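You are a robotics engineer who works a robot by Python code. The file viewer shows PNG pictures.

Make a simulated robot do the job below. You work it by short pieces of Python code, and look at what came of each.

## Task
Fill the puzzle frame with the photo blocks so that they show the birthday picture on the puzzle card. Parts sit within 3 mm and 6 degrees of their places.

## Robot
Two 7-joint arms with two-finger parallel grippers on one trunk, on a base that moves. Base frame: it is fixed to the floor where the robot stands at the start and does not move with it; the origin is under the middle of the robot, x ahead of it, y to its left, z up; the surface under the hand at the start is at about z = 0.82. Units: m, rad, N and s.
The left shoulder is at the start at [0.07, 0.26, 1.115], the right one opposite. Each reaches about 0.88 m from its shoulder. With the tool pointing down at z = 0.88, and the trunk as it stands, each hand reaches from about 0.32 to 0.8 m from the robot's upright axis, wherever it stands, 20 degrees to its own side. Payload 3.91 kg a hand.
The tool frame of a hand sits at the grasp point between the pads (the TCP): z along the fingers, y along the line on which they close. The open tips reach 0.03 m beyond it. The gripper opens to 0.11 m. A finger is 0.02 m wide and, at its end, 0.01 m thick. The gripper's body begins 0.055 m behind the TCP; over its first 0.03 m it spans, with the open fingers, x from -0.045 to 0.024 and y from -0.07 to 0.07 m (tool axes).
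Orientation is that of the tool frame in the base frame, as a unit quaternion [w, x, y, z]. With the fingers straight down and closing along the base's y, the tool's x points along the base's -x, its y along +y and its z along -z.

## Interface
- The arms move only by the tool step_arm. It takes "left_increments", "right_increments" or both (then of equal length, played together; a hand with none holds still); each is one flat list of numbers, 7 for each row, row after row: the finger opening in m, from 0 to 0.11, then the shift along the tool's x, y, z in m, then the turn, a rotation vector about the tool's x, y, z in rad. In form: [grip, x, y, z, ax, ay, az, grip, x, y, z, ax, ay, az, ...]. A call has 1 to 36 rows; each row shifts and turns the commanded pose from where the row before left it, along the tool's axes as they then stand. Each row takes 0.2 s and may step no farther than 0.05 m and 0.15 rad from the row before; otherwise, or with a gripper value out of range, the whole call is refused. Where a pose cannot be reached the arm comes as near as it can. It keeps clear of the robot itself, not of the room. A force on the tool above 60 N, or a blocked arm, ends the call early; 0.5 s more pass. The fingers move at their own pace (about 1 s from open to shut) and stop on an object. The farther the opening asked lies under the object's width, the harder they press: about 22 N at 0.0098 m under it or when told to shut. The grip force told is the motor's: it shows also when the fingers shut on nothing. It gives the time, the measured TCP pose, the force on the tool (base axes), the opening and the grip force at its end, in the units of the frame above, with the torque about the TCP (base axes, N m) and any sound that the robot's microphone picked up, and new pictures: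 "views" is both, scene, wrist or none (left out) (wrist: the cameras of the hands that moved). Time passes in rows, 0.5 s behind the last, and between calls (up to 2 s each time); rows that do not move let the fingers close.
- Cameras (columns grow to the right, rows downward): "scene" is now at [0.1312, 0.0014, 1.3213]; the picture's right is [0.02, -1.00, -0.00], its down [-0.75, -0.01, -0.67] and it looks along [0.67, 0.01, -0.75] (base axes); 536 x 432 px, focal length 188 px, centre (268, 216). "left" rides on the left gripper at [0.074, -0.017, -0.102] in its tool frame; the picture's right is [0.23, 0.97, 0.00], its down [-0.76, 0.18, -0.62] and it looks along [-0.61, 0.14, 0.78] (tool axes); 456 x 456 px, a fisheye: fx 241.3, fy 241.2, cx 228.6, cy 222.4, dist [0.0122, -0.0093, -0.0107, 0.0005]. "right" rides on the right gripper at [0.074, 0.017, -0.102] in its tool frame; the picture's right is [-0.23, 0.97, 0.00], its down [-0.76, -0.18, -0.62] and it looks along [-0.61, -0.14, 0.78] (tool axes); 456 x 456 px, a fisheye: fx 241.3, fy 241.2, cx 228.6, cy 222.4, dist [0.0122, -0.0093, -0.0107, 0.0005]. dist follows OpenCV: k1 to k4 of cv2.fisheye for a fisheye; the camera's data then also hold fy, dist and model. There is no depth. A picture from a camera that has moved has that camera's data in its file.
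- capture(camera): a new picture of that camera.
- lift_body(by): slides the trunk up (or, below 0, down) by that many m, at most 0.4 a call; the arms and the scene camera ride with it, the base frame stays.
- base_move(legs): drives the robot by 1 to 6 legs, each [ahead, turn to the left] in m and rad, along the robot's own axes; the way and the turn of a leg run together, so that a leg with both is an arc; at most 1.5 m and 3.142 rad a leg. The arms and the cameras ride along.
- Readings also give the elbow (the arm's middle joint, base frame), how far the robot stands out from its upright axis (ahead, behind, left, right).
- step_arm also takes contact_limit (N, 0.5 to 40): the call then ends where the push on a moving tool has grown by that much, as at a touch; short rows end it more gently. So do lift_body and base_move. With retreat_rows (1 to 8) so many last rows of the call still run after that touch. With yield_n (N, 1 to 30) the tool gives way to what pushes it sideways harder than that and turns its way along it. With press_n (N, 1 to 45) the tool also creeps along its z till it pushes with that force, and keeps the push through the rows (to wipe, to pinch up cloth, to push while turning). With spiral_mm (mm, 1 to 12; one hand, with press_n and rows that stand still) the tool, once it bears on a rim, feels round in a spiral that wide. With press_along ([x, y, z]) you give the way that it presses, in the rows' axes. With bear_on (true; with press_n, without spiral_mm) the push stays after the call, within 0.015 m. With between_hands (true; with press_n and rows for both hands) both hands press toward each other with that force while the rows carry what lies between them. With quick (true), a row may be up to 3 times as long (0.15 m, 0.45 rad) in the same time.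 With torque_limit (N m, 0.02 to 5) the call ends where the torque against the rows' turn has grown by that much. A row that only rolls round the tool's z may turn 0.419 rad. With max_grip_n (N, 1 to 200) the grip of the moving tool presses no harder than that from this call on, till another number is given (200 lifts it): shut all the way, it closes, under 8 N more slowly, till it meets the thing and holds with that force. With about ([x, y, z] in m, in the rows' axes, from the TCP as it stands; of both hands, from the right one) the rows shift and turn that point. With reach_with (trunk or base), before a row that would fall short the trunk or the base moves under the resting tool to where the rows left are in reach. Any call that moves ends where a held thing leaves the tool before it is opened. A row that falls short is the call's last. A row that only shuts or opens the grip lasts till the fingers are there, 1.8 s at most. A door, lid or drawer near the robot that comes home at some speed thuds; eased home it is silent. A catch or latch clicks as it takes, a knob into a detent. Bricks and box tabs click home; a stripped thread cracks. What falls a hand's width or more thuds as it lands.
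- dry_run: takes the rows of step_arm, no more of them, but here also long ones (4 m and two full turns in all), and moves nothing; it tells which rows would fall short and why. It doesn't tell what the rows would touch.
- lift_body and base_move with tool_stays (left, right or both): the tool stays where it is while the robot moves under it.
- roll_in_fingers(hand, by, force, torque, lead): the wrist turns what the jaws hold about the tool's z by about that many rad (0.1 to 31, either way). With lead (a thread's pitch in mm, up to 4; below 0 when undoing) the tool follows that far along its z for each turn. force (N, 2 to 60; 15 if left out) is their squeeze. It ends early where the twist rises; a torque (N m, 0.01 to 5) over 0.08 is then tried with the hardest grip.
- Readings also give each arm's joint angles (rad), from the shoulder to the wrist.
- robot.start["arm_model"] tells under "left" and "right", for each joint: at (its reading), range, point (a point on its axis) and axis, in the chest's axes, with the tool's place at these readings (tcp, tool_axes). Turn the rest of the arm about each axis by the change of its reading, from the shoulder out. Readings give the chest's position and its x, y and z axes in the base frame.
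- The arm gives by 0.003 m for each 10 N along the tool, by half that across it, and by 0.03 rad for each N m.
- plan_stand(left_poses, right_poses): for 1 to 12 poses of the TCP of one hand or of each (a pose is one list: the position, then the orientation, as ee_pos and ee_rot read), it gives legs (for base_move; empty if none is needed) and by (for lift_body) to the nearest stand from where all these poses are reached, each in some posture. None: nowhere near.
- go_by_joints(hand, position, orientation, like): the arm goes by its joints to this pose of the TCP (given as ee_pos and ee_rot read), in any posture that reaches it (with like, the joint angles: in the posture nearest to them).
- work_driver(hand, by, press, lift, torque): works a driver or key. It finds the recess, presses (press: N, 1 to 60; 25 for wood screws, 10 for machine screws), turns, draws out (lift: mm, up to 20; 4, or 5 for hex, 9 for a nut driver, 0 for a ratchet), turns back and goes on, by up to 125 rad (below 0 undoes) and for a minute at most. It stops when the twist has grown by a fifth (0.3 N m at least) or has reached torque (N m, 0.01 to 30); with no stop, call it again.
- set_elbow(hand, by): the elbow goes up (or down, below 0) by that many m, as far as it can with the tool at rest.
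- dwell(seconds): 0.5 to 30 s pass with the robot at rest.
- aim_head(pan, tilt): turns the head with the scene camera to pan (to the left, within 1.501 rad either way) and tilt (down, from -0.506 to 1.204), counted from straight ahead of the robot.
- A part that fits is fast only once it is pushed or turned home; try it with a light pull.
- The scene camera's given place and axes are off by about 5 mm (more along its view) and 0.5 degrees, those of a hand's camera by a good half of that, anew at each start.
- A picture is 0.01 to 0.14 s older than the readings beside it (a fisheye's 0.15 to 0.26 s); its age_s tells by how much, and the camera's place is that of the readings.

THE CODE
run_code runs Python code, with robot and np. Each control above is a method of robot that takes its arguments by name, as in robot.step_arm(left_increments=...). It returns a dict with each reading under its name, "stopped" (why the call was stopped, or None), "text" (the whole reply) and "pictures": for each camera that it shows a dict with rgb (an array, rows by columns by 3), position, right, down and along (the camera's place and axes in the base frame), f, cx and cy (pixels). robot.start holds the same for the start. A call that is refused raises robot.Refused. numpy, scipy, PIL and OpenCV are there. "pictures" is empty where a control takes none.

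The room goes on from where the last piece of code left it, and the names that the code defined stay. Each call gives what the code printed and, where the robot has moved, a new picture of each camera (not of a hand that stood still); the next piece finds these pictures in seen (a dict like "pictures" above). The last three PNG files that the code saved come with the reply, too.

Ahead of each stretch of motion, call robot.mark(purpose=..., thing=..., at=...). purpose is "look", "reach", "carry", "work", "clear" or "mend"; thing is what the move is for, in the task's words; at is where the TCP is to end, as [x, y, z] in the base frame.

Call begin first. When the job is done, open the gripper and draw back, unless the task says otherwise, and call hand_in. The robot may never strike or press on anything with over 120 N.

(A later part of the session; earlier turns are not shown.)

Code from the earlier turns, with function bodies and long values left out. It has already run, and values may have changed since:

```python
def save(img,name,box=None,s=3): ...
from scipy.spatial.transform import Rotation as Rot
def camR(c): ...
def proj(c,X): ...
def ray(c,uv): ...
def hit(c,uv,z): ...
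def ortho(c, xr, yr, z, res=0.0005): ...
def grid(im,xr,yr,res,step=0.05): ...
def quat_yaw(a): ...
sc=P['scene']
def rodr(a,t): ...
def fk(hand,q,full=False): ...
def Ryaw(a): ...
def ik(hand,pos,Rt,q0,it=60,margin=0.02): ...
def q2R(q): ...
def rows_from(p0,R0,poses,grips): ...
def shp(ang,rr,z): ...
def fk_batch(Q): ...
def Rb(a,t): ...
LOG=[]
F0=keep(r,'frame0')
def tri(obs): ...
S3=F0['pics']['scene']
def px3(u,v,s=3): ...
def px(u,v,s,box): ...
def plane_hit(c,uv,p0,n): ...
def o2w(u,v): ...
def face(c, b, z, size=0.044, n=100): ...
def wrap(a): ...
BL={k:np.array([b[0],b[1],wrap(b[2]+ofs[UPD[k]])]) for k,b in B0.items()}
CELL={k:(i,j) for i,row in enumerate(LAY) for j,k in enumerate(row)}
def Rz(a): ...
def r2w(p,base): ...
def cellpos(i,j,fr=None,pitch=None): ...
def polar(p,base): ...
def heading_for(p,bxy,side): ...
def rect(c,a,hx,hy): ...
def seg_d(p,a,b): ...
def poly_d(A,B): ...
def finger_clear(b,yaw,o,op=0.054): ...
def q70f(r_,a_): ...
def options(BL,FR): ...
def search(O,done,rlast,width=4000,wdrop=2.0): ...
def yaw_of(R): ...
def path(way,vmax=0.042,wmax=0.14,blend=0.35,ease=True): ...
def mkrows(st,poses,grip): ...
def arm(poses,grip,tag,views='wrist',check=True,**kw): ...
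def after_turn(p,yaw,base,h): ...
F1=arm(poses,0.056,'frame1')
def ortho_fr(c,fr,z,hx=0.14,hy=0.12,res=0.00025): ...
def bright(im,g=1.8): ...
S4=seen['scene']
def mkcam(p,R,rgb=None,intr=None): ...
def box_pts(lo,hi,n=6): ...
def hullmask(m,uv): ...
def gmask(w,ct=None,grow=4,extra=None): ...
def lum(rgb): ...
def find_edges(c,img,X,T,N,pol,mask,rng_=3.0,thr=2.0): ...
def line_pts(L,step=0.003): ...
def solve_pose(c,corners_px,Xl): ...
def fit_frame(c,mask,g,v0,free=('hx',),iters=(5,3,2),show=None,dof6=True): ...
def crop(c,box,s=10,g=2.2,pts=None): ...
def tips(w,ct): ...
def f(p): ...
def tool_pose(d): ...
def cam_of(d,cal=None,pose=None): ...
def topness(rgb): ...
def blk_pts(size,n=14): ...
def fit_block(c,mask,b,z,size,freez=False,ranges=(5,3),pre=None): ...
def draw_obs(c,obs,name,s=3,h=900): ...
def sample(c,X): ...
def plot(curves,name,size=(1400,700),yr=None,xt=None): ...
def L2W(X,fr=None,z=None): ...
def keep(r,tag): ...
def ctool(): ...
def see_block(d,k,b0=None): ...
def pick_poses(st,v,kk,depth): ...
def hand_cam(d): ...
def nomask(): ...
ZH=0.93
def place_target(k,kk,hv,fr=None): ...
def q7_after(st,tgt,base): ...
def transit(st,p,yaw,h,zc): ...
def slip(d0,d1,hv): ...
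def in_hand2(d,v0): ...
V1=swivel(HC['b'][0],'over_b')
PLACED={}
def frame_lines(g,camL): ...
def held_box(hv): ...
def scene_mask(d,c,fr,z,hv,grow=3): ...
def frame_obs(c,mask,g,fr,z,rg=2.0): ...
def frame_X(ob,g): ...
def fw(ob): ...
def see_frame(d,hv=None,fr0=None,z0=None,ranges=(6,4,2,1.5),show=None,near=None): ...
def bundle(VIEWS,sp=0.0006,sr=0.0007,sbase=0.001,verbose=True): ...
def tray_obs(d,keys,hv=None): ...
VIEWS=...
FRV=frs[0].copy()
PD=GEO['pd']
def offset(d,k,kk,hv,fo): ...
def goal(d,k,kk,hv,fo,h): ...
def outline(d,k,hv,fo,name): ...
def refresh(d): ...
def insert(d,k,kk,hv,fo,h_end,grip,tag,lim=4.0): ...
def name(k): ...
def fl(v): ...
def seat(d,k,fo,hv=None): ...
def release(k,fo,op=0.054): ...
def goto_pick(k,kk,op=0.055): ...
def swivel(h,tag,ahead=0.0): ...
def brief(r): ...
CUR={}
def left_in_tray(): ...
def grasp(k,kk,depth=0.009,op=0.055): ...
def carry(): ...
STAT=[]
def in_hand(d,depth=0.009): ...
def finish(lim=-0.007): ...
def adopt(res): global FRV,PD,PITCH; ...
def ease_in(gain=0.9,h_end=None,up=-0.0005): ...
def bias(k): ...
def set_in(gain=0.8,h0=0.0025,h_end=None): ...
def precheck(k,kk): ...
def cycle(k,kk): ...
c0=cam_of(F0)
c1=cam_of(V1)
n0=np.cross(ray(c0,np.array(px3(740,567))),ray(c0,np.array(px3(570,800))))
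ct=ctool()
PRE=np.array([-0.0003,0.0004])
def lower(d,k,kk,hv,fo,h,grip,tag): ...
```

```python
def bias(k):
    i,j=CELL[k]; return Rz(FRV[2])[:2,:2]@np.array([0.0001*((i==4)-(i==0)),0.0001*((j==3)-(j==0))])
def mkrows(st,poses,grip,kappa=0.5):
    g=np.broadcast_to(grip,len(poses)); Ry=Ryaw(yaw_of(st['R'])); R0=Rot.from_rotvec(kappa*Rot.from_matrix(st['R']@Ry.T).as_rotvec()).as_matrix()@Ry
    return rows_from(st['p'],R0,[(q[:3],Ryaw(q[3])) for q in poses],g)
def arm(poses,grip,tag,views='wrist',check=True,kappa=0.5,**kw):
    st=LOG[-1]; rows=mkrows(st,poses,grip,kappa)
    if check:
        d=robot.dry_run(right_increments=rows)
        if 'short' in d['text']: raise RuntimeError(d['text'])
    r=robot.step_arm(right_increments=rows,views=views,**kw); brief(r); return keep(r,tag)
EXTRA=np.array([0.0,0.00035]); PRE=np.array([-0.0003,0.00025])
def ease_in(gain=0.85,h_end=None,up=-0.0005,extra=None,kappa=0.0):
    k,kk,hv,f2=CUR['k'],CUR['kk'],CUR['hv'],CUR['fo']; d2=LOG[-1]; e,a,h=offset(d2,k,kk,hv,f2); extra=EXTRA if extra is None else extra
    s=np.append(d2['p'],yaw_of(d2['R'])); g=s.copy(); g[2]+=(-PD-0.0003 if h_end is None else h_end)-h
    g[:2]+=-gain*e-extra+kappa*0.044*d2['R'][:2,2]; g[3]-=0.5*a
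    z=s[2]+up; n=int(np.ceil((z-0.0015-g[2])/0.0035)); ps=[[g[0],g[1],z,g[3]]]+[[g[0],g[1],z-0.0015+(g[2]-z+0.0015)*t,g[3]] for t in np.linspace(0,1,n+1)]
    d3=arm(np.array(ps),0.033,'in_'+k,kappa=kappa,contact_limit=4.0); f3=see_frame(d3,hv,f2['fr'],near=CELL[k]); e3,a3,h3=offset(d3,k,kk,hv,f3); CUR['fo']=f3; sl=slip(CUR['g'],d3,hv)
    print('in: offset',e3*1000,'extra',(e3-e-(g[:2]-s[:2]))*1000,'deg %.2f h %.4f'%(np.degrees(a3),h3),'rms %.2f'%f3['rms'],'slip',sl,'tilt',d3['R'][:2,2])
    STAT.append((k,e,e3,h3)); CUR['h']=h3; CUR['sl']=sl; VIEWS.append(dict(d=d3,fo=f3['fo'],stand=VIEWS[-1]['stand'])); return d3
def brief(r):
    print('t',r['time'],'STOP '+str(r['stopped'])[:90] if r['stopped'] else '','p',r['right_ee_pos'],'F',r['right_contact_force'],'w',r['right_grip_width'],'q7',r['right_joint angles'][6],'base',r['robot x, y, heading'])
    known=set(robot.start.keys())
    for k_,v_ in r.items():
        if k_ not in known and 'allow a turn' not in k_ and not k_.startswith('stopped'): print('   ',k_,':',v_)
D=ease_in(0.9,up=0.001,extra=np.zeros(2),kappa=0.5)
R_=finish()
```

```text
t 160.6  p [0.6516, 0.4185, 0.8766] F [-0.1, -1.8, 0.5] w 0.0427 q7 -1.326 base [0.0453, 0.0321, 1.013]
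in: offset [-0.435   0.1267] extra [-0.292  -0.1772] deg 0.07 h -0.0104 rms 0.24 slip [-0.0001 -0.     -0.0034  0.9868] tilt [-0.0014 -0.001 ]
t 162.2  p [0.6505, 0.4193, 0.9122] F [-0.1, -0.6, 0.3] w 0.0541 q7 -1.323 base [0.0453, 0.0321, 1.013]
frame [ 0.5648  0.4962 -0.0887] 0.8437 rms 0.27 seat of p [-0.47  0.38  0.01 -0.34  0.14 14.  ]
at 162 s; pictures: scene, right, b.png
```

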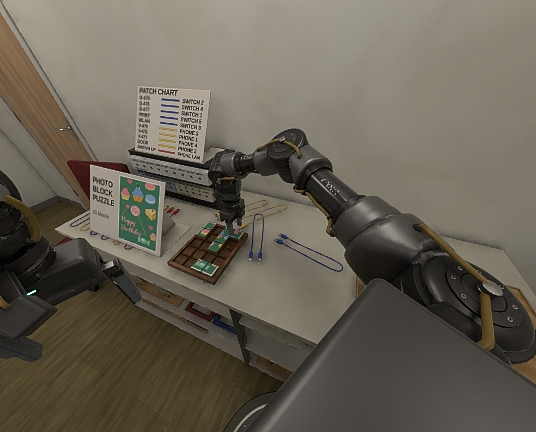

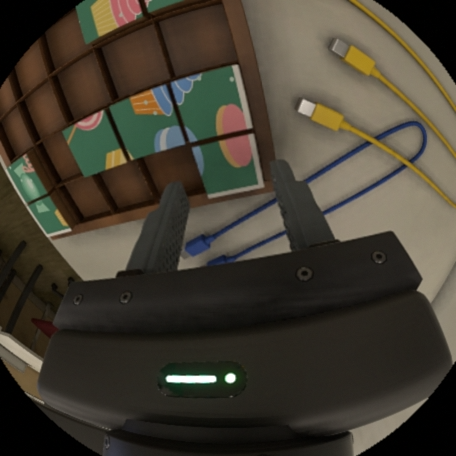

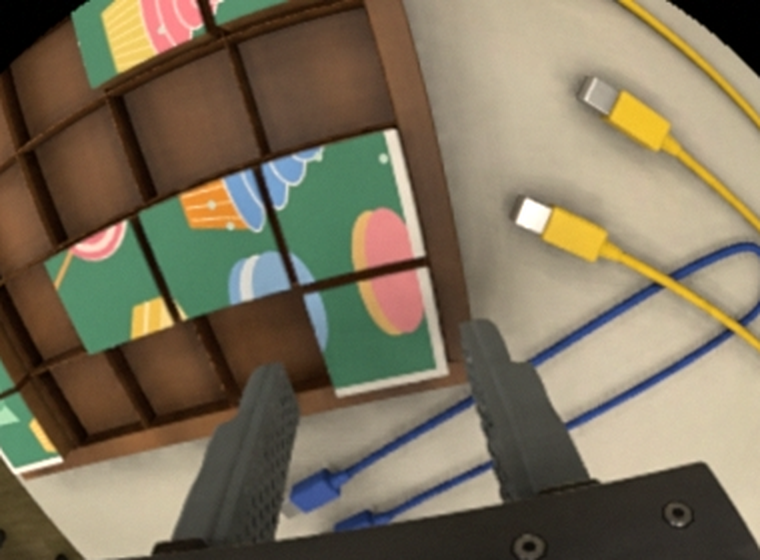

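```python
def set_in(gain=0.85,h0=0.0025,h_end=None):
    k,kk,hv,fo=CUR['k'],CUR['kk'],CUR['hv'],CUR['fo']; d=LOG[-1]
    d2=lower(d,k,kk,hv,fo,h0,0.033,'pre_'+k); f2=see_frame(d2,hv,fo['fr'],near=CELL[k]); e,a,h=offset(d2,k,kk,hv,f2); CUR['fo']=f2
    print('above: offset',e*1000,'deg %.2f h %.4f'%(np.degrees(a),h),'rms %.2f'%f2['rms'],len(f2['fo']),f2['sd'][:2],'tilt',d2['R'][:2,2])
    assert not d2['r']['stopped'] and np.linalg.norm(e)<0.0025 and abs(a)<0.02 and f2['rms']<0.45 and max(f2['sd'][:2])<0.15
    return ease_in(gain,h_end)
R_=cycle('q',2)
R_=cycle('r',3)
```

```text
-- q (2, 0) pick h 2 r 0.415 a -22 q7 -1.09, place h 76 r 0.585 a -13 q7 0.42: every row is in reach
t 164.0  p [0.6332, 0.205, 0.93] F [-0.4, 0.2, 0.1] w 0.055 q7 -1.044 base [0.0453, 0.0321, 1.013]
t 167.2  p [0.5155, -0.36, 0.9304] F [-0.2, -0.1, 0.1] w 0.055 q7 -1.045 base [0.0386, 0.0363, 0.037]
block q [ 0.5145 -0.3573  0.4337  0.8523] finger room 0.0300
t 169.3  p [0.5136, -0.3553, 0.8733] F [0.2, 0.6, -0.2] w 0.0432 q7 -1.073 base [0.0386, 0.0363, 0.037]
held [ 0.0002  0.0001  0.0043 -0.0204] rms 0.33 [12, 14, 14, 13] top z 0.8514
t 173.1  p [0.6928, -0.3362, 0.9304] F [-0.3, -0.1, -0.9] w 0.0432 q7 0.349 base [0.0386, 0.0363, 0.037]
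t 176.9  p [0.5689, 0.5675, 0.9307] F [1.1, 0.5, -0.2] w 0.0432 q7 0.342 base [0.0419, 0.0341, 1.345]
frame [ 0.5636  0.4958 -0.0904] 0.8443 rms 0.18 368 [0.0565 0.031  0.4307 0.0669] offset [-1.7594  0.8946] slip [-0.      0.0001  0.0003  0.9936]
t 178.4  p [0.571, 0.5671, 0.8915] F [0.3, 0.0, 1.0] w 0.0432 q7 0.332 base [0.0419, 0.0341, 1.345]
above: offset [ 0.0609 -0.2891] deg 0.14 h 0.0044 rms 0.21 332 [0.0539 0.0287] tilt [-0.0019  0.0024]
t 180.4 STOP stopped in row 6 (right hand): the force on the tool changed by as much as was asked; the  p [0.5701, 0.567, 0.8779] F [-0.2, 0.2, 0.8] w 0.0432 q7 0.325 base [0.0419, 0.0341, 1.345]
in: offset [ 0.0995 -0.1144] extra [0.0904 0.279 ] deg 0.18 h -0.0115 rms 0.20 slip [-0.0002  0.0001  0.0002  0.9842] tilt [-0.0028 -0.0017]
t 181.6  p [0.5708, 0.5669, 0.9119] F [-0.5, 0.4, 0.6] w 0.054 q7 0.337 base [0.0419, 0.0341, 1.345]
frame [ 0.5641  0.4963 -0.0892] 0.8475 rms 0.17 seat of q [-0.65 -0.17 -0.05 -0.5   0.18 14.  ]
-- r (2, 3) pick h -4 r 0.468 a -25 q7 0.43, place h 54 r 0.554 a 8 q7 -1.20: every row is in reach
t 183.0  p [0.6025, 0.4104, 0.9305] F [0.8, 0.5, 0.8] w 0.0551 q7 0.536 base [0.0419, 0.0341, 1.345]
t 187.0  p [0.4945, -0.4674, 0.9305] F [-0.9, -0.7, 0.0] w 0.0551 q7 0.536 base [0.0426, 0.0357, -0.082]
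block r [ 0.5034 -0.4592 -3.0747  0.8519] finger room 0.0245
t 189.0  p [0.5017, -0.4601, 0.8739] F [0.0, 0.5, 0.5] w 0.043 q7 0.515 base [0.0426, 0.0357, -0.082]
held [-0.0004  0.      0.0035 -0.021 ] rms 0.35 [14, 14, 14, 14] top z 0.8518
t 192.8  p [0.6432, -0.2039, 0.93] F [-0.1, 0.3, 0.0] w 0.043 q7 -1.028 base [0.0426, 0.0357, -0.082]
t 195.9  p [0.5543, 0.4314, 0.9306] F [0.5, 0.1, -0.5] w 0.043 q7 -1.03 base [0.0429, 0.0333, 0.956]
frame [ 0.5654  0.4959 -0.0896] 0.8443 rms 0.22 397 [0.0321 0.0427 0.4931 0.0573] offset [-4.1947  6.501 ] slip [0.     0.     0.0027 0.9928]
t 197.6  p [0.5589, 0.4241, 0.8916] F [0.4, -0.2, 0.0] w 0.043 q7 -1.033 base [0.0429, 0.0333, 0.956]
above: offset [ 0.2695 -0.279 ] deg 0.16 h 0.0036 rms 0.24 283 [0.0319 0.0452] tilt [-0.001  -0.0011]
t 199.2  p [0.5569, 0.4254, 0.8783] F [-0.2, 0.2, -0.3] w 0.043 q7 -1.028 base [0.0429, 0.0333, 0.956]
in: offset [-0.2078 -0.4218] extra [-0.2482 -0.0299] deg -0.32 h -0.0107 rms 0.25 slip [-0.0001 -0.     -0.0038  0.9901] tilt [-0.003  -0.0019]
t 200.6  p [0.558, 0.4259, 0.9112] F [0.5, -0.2, 0.0] w 0.0541 q7 -1.023 base [0.0429, 0.0333, 0.956]
frame [ 0.5647  0.4962 -0.0891] 0.8453 rms 0.24 seat of r [-0.43 -0.02 -0.31 -0.2   0.21 14.  ]
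at 201 s; pictures: scene, right, left, a.png, b.png
```

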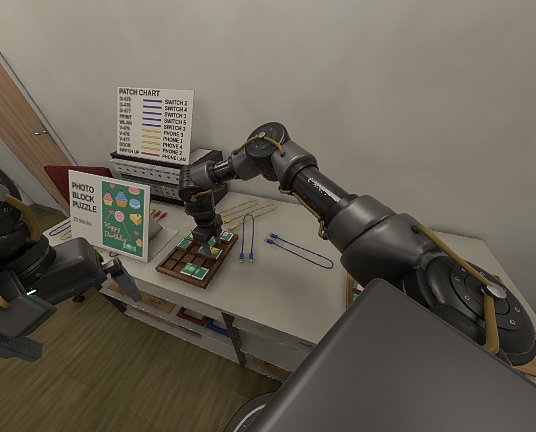

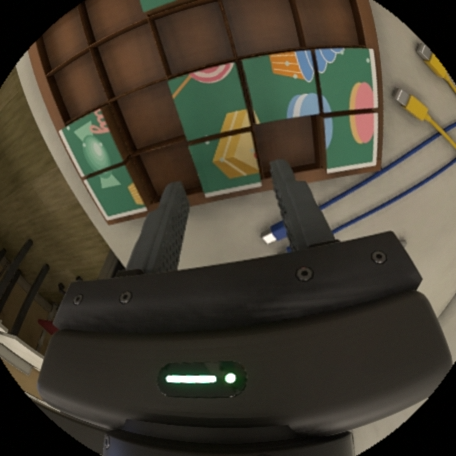

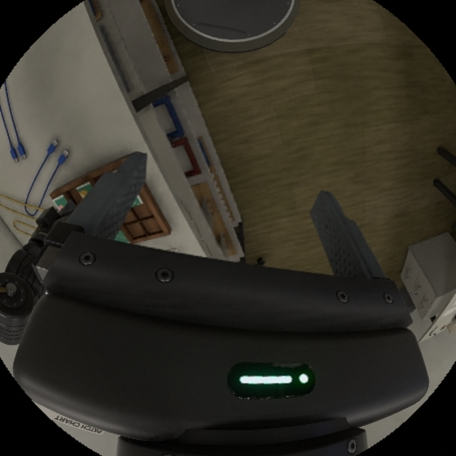

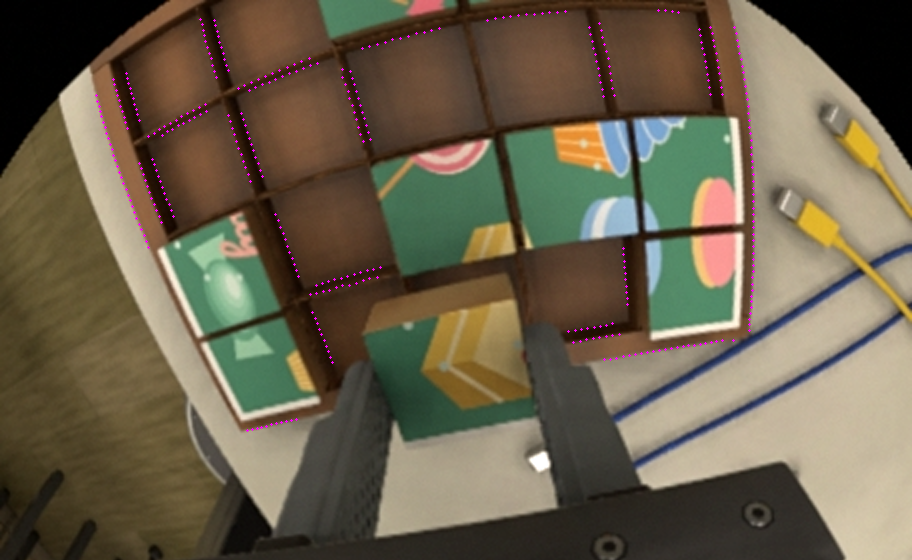

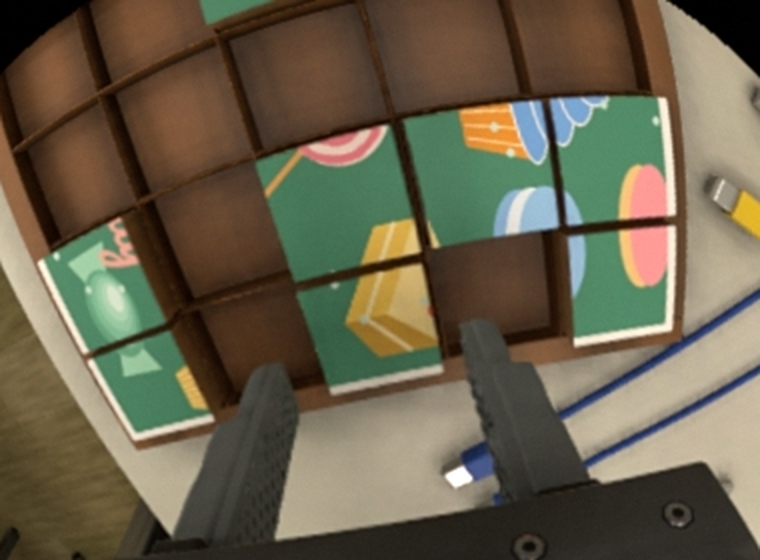

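```python
R_=cycle('e',2)
R_=cycle('m',1)
```

```text
-- e (3, 3) pick h 12 r 0.574 a -35 q7 -1.32, place h 58 r 0.518 a 8 q7 0.71: every row is in reach
t 203.8  p [0.8324, 0.1425, 0.9289] F [0.0, 0.0, 0.4] w 0.0549 q7 -1.4 base [0.0429, 0.0333, 0.956]
t 206.3  p [0.694, -0.4267, 0.93] F [0.3, 0.0, 0.5] w 0.0549 q7 -1.4 base [0.041, 0.0355, 0.202]
block e [ 0.6953 -0.4234  0.2405  0.8529] finger room 0.0057
t 209.4  p [0.6945, -0.4253, 0.8726] F [-0.3, 0.2, 0.1] w 0.0431 q7 -1.417 base [0.041, 0.0355, 0.202]
held [ 0.001  -0.0001  0.0031 -0.0203] rms 0.42 [11, 14, 13, 10] top z 0.8514
t 212.3  p [0.6512, -0.0326, 0.9307] F [-0.6, -0.5, 0.0] w 0.0431 q7 0.641 base [0.041, 0.0355, 0.202]
t 214.9  p [0.5114, 0.429, 0.9296] F [-0.5, 0.9, -0.9] w 0.0431 q7 0.639 base [0.042, 0.0321, 1.01]
frame [ 0.5643  0.4962 -0.0916] 0.8435 rms 0.22 365 [0.0606 0.0378 0.5742 0.075 ] offset [-0.7167  0.3784] slip [-0.      0.      0.0005  0.9932]
t 217.3  p [0.511, 0.4282, 0.8888] F [-0.1, 0.6, -1.0] w 0.0431 q7 0.648 base [0.042, 0.0321, 1.008]
above: offset [-0.1467  0.1667] deg -0.06 h 0.0020 rms 0.21 305 [0.065  0.0329] tilt [0.0012 0.0015]
t 218.8  p [0.511, 0.4295, 0.8768] F [0.5, 0.2, -0.6] w 0.0431 q7 0.639 base [0.042, 0.0321, 1.008]
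in: offset [ 0.0534 -0.1255] extra [0.0754 0.1995] deg -0.05 h -0.0097 rms 0.23 slip [-0.0001  0.      0.0003  0.9829] tilt [0.0002 0.0011]
t 220.4  p [0.5104, 0.4305, 0.9115] F [0.4, 0.2, 0.0] w 0.0541 q7 0.654 base [0.042, 0.0321, 1.008]
frame [ 0.5639  0.4965 -0.0913] 0.8475 rms 0.21 seat of e [ 0.67 -0.26 -0.13 -0.22  0.16 14.  ]
-- m (0, 1) pick h -2 r 0.536 a -31 q7 -1.08, place h 77 r 0.584 a -24 q7 1.82: every row is in reach
t 223.0  p [0.7791, 0.1954, 0.9324] F [-0.2, -0.4, -0.5] w 0.055 q7 -1.077 base [0.042, 0.0321, 1.008]
t 226.4  p [0.5462, -0.5257, 0.9313] F [0.3, 0.2, 0.1] w 0.055 q7 -1.075 base [0.0396, 0.0341, -0.044]
block m [ 0.546  -0.5257  1.4337  0.8514] finger room 0.0343
t 228.6  p [0.547, -0.5249, 0.8736] F [-0.4, 0.0, -0.2] w 0.0429 q7 -1.107 base [0.0396, 0.0341, -0.044]
held [ 0.0006 -0.0001  0.0028 -0.0213] rms 0.36 [14, 13, 14, 13] top z 0.8528
t 233.8  p [0.6303, -0.4821, 0.9289] F [0.6, 0.0, 0.0] w 0.0429 q7 1.738 base [0.0396, 0.0341, -0.044]
t 237.7  p [0.6559, 0.5183, 0.9273] F [-0.3, -0.5, -0.7] w 0.0429 q7 1.737 base [0.0404, 0.034, 1.346]
frame [ 0.5649  0.4953 -0.0897] 0.844 rms 0.20 378 [0.0323 0.0707 0.6303 0.0773] offset [-4.3773  9.1519] slip [0.     0.     0.0006 0.9931]
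t 239.3  p [0.6599, 0.5093, 0.8911] F [0.4, -0.1, 0.4] w 0.0429 q7 1.749 base [0.0404, 0.0341, 1.346]
above: offset [ 0.2538 -0.6249] deg -0.11 h 0.0036 rms 0.20 307 [0.0307 0.0768] tilt [-0.004   0.0021]
t 241.0  p [0.6605, 0.5106, 0.8769] F [1.1, 1.7, 0.0] w 0.0429 q7 1.745 base [0.0404, 0.0341, 1.346]
in: offset [0.7129 0.2976] extra [0.6749 0.7413] deg -0.08 h -0.0118 rms 0.21 slip [-0.0001  0.      0.0009  0.9838] tilt [-0.0018  0.0012]
t 242.3  p [0.6605, 0.5094, 0.9115] F [-0.4, 0.0, -0.2] w 0.054 q7 1.742 base [0.0404, 0.034, 1.346]
frame [ 0.5642  0.4973 -0.0894] 0.8437 rms 0.18 seat of m [-0.28 -0.45 -0.12  0.18  0.15 14.  ]
at 242 s; pictures: scene, right, left, a.png, b.png
```

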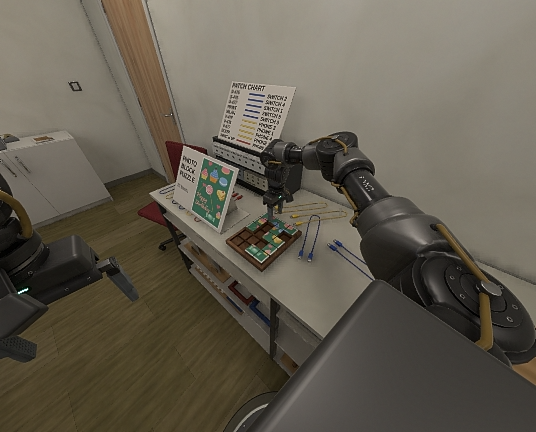

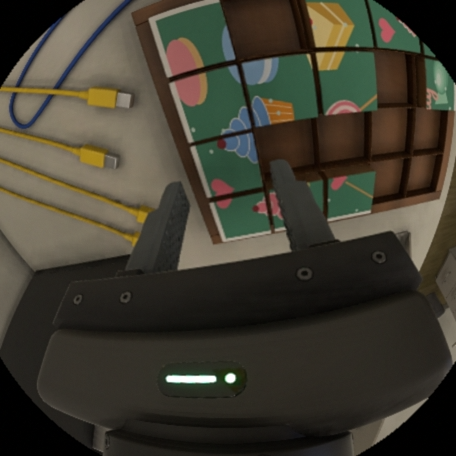

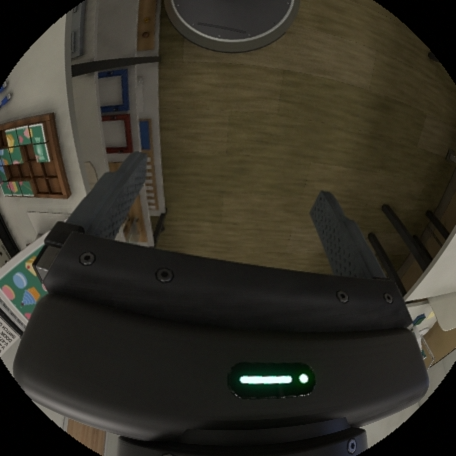

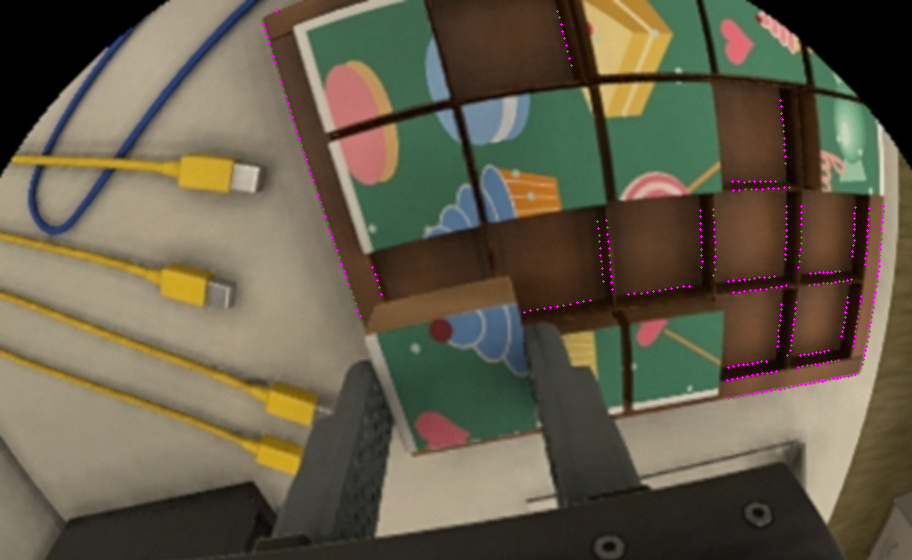

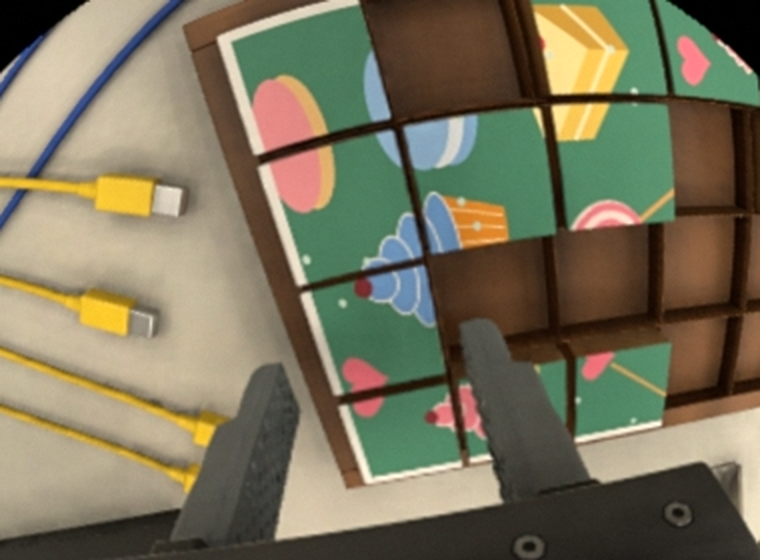

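```python
precheck('l',3); goto_pick('l',3); G=grasp('l',3,depth=0.0055)
save(crop(hand_cam(G),(160,120,295,235),5,1.6,CUR['oh']['e']),'h.png',None,1); print(CUR['oh']['raw'])
V=carry()
```

```text
-- l (3, 2) pick h 4 r 0.515 a -30 q7 1.05, place h 60 r 0.557 a 8 q7 -1.07: every row is in reach
t 244.2  p [0.661, 0.4215, 0.9298] F [0.7, 0.2, 0.4] w 0.0551 q7 1.134 base [0.0404, 0.0341, 1.346]
t 248.0  p [0.584, -0.4534, 0.9299] F [-0.6, 0.6, 0.8] w 0.0551 q7 1.134 base [0.0437, 0.0365, 0.053]
block l [ 0.5952 -0.4428  2.5409  0.8525] finger room 0.0112
t 250.6  p [0.596, -0.4432, 0.8762] F [0.1, -0.4, 0.3] w 0.043 q7 1.138 base [0.0437, 0.0365, 0.053]
held [-0.0004 -0.0001  0.0028 -0.0244] rms 0.38 [14, 14, 13, 10] top z 0.8521
[-0.0005 -0.0001 -0.0031 -0.0242]
t 255.2  p [0.6697, -0.1159, 0.9321] F [0.8, 0.5, -0.5] w 0.043 q7 -0.916 base [0.0437, 0.0365, 0.053]
t 258.6  p [0.5091, 0.4785, 0.9327] F [0.3, -0.3, -1.2] w 0.043 q7 -0.911 base [0.0452, 0.0363, 1.05]
frame [ 0.5633  0.4953 -0.0884] 0.8445 rms 0.22 310 [0.0455 0.0419 0.5407 0.0774] offset [-3.9255  1.4424] slip [ 0.0001 -0.0001 -0.0014  0.9835]
at 259 s; pictures: scene, right, left, h.png, a.png
```

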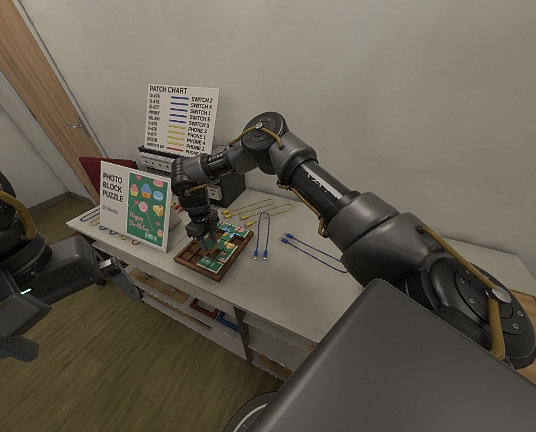

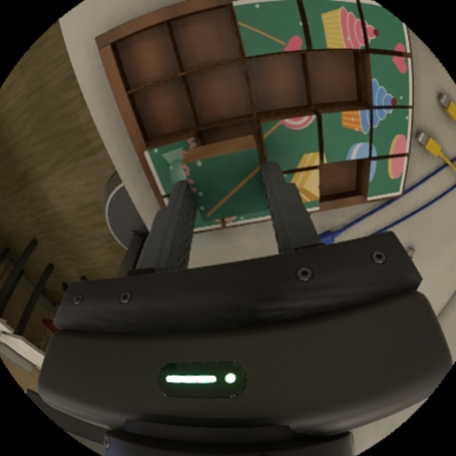

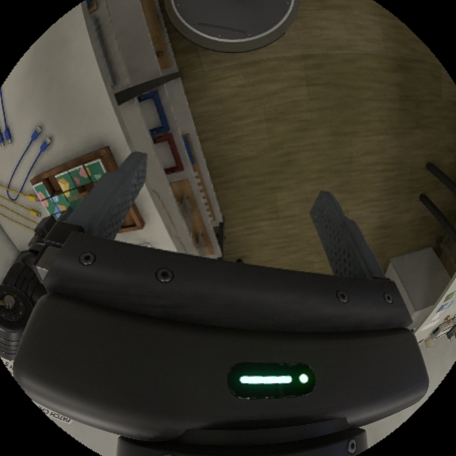

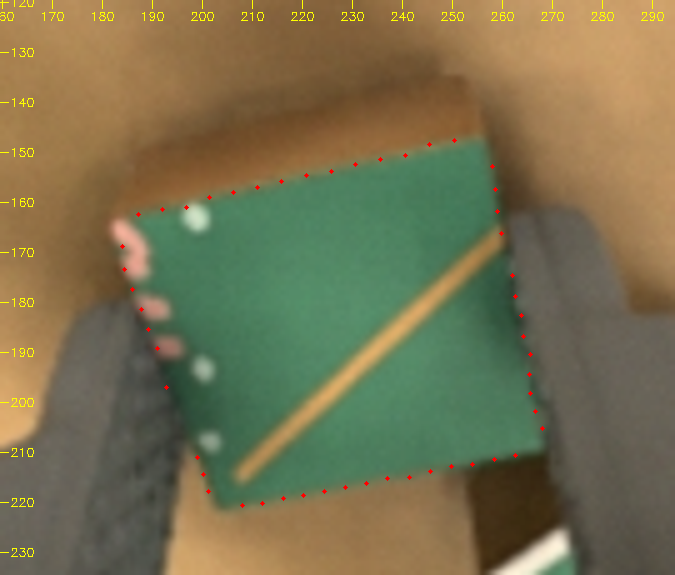

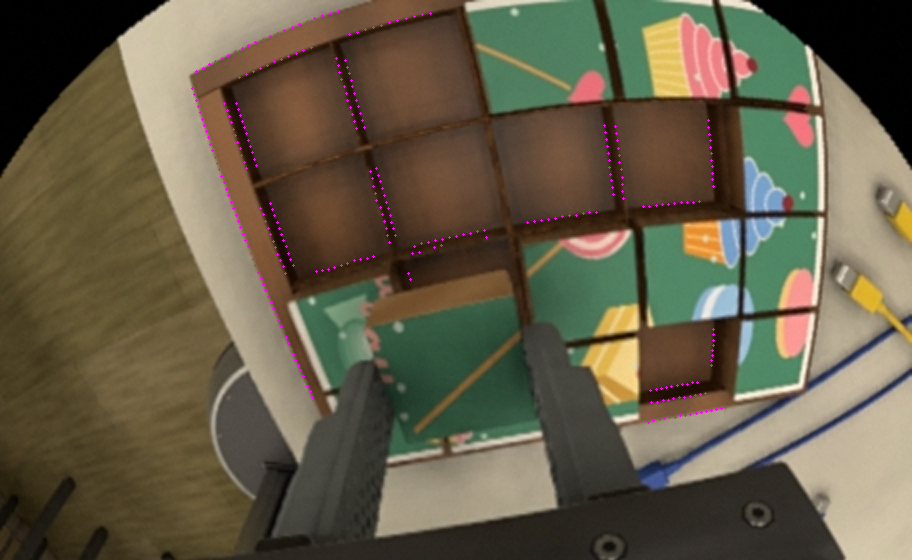

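```python
def h_shallow(): return -PD+(CUR['hv'][3]+0.03)+0.0006
print(h_shallow()); D=set_in(h_end=h_shallow())
outline(D,'l',CUR['hv'],CUR['fo'],'b.png')
```

```text
-0.004694738802203247
t 260.2  p [0.5142, 0.4771, 0.8947] F [1.0, 0.5, -1.2] w 0.043 q7 -0.918 base [0.0452, 0.0363, 1.05]
above: offset [-0.5289 -0.294 ] deg 0.17 h 0.0027 rms 0.19 291 [0.04  0.039] tilt [-0.0001 -0.0024]
t 261.4  p [0.5154, 0.4759, 0.8871] F [-0.7, -0.3, -1.3] w 0.043 q7 -0.922 base [0.0452, 0.0363, 1.05]
in: offset [ 0.0126 -0.2996] extra [0.092  0.0945] deg 0.15 h -0.0040 rms 0.18 slip [ 0.     -0.     -0.0006  0.9759] tilt [ 0.0016 -0.0014]
at 261 s; pictures: scene, right, b.png
```

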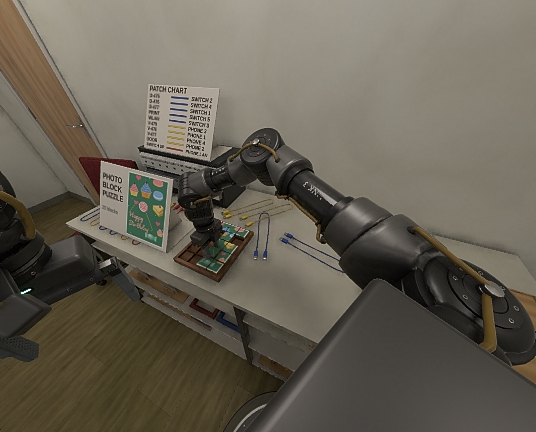

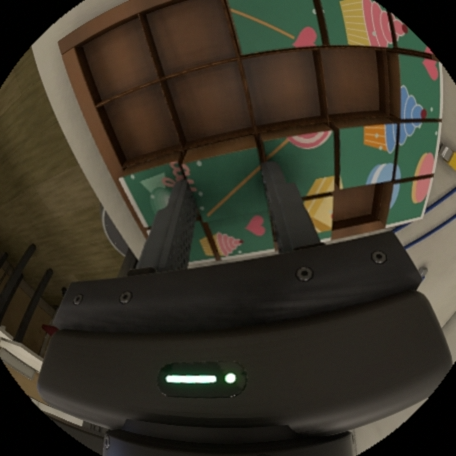

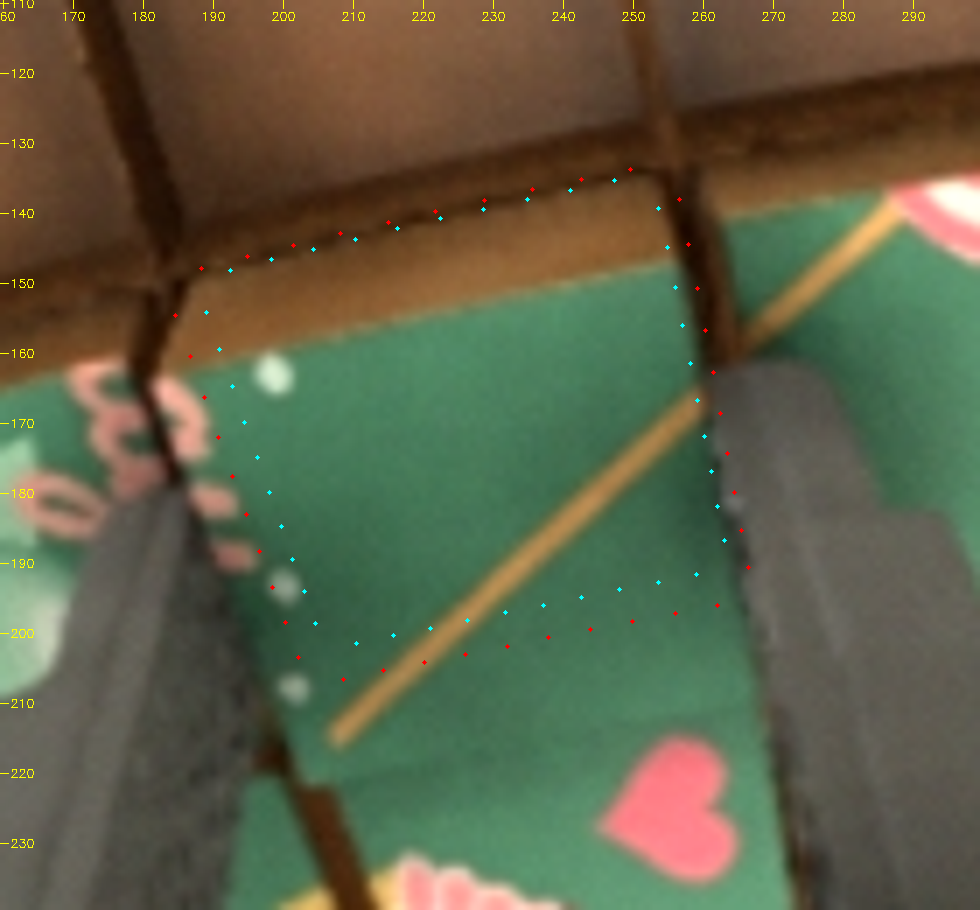

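```python
R_=finish(-0.0025)
for k in PLACED: 
    s_=seat(R_,k,R_['ff'])
    if s_ is not None and s_[5]>=8: print(k,CELL[k],s_)
save(bright(R_['pics']['right']['rgb'],1.5),'b.png',(110,60,360,260),5)
```

```text
t 262.6  p [0.5147, 0.4766, 0.9221] F [1.0, -0.2, -0.6] w 0.0538 q7 -0.913 base [0.0452, 0.0363, 1.05]
frame [ 0.5637  0.496  -0.0892] 0.8438 rms 0.17 seat of l [-0.42  0.89  0.19  0.01  0.25 14.  ]
g (0, 2) [-0.18  0.51  0.08 -0.3   0.07 14.  ]
j (1, 2) [ 0.63  0.41 -0.06 -0.22  0.12 14.  ]
p (0, 3) [-0.71  0.84  0.11  0.2   0.08 14.  ]
e (3, 3) [ 0.34 -0.15 -0.22 -0.52  0.14 14.  ]
m (0, 1) [-0.52 -0.21 -0.04  0.14  0.1  14.  ]
l (3, 2) [-0.42  0.89  0.19  0.01  0.25 14.  ]
at 263 s; pictures: scene, right, b.png
```

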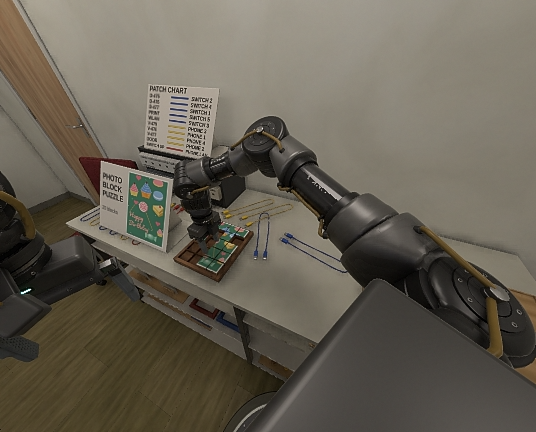

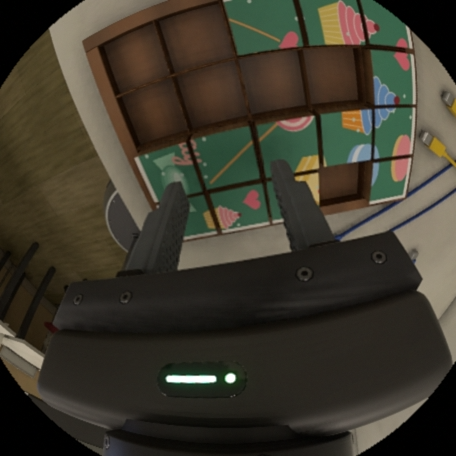

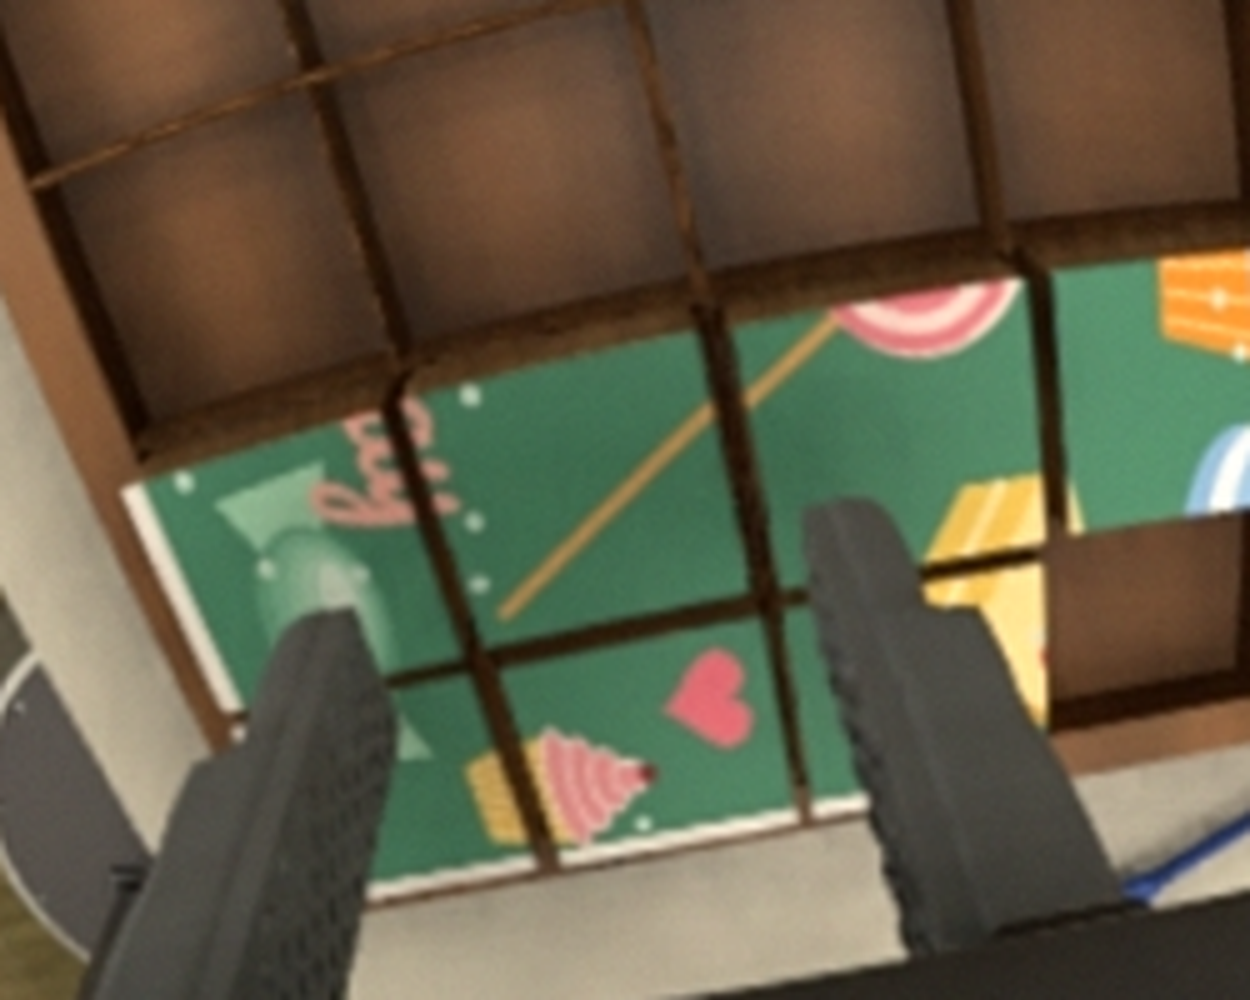

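```python
p,R=tool_pose(F1); box=(270,150,340,230)
pts=proj(S4,p+np.array([[x,y,z] for x in (0.074,0.10,0.12) for y in (0.017,) for z in (-0.102,-0.13)])@R.T)
save(crop(S4,box,10,2.0,pts),'h.png',None,1)
R_=cycle('o',2)
```

```text
-- o (3, 0) pick h 17 r 0.361 a -14 q7 -0.99, place h 74 r 0.585 a -5 q7 0.58: every row is in reach
t 264.7  p [0.5538, 0.2236, 0.9298] F [-0.2, 0.0, 0.2] w 0.0553 q7 -0.988 base [0.0452, 0.0363, 1.05]
t 267.2  p [0.5449, -0.1777, 0.9309] F [-1.0, -0.5, 0.3] w 0.0553 q7 -0.988 base [0.0433, 0.0334, 0.294]
block o [ 0.5452 -0.178   0.9401  0.8521] finger room 0.0198
t 269.3  p [0.5459, -0.1782, 0.8717] F [-0.4, -0.4, -1.2] w 0.043 q7 -1.052 base [0.0433, 0.0334, 0.296]
held [ 0.0007 -0.0002  0.003  -0.0207] rms 0.37 [12, 14, 9, 13] top z 0.8518
t 273.2  p [0.7574, -0.0715, 0.9313] F [-0.3, 0.3, -0.7] w 0.0429 q7 0.447 base [0.0433, 0.0334, 0.296]
t 276.3  p [0.521, 0.5744, 0.9301] F [-0.2, -0.1, -0.9] w 0.0429 q7 0.443 base [0.0432, 0.0332, 1.287]
frame [ 0.5655  0.4963 -0.0898] 0.8445 rms 0.13 148 [0.0712 0.0339 0.7476 0.115 ] offset [-2.5704  4.3252] slip [-0.      0.      0.      0.9965]
t 278.6  p [0.523, 0.5722, 0.8908] F [0.3, -1.2, -0.4] w 0.0429 q7 0.45 base [0.0432, 0.0332, 1.287]
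above: offset [0.1081 0.79  ] deg 0.01 h 0.0031 rms 0.15 149 [0.0644 0.0318] tilt [-0.0054  0.0028]
t 280.2  p [0.5237, 0.5713, 0.8764] F [-0.8, -0.3, -0.5] w 0.0429 q7 0.445 base [0.0432, 0.0332, 1.287]
in: offset [-0.2907  0.1461] extra [-0.3069  0.3776] deg 0.02 h -0.0111 rms 0.15 slip [-0.0001  0.     -0.0011  0.9894] tilt [-0.0052  0.0038]
t 281.5  p [0.5241, 0.5709, 0.9136] F [-0.1, 0.4, -0.1] w 0.054 q7 0.447 base [0.0432, 0.0332, 1.287]
frame [ 0.564   0.4961 -0.0886] 0.8442 rms 0.13 seat of o [ 0.19  0.16 -0.35  0.03  0.23 14.  ]
at 281 s; pictures: scene, right, left, h.png, a.png, b.png
```

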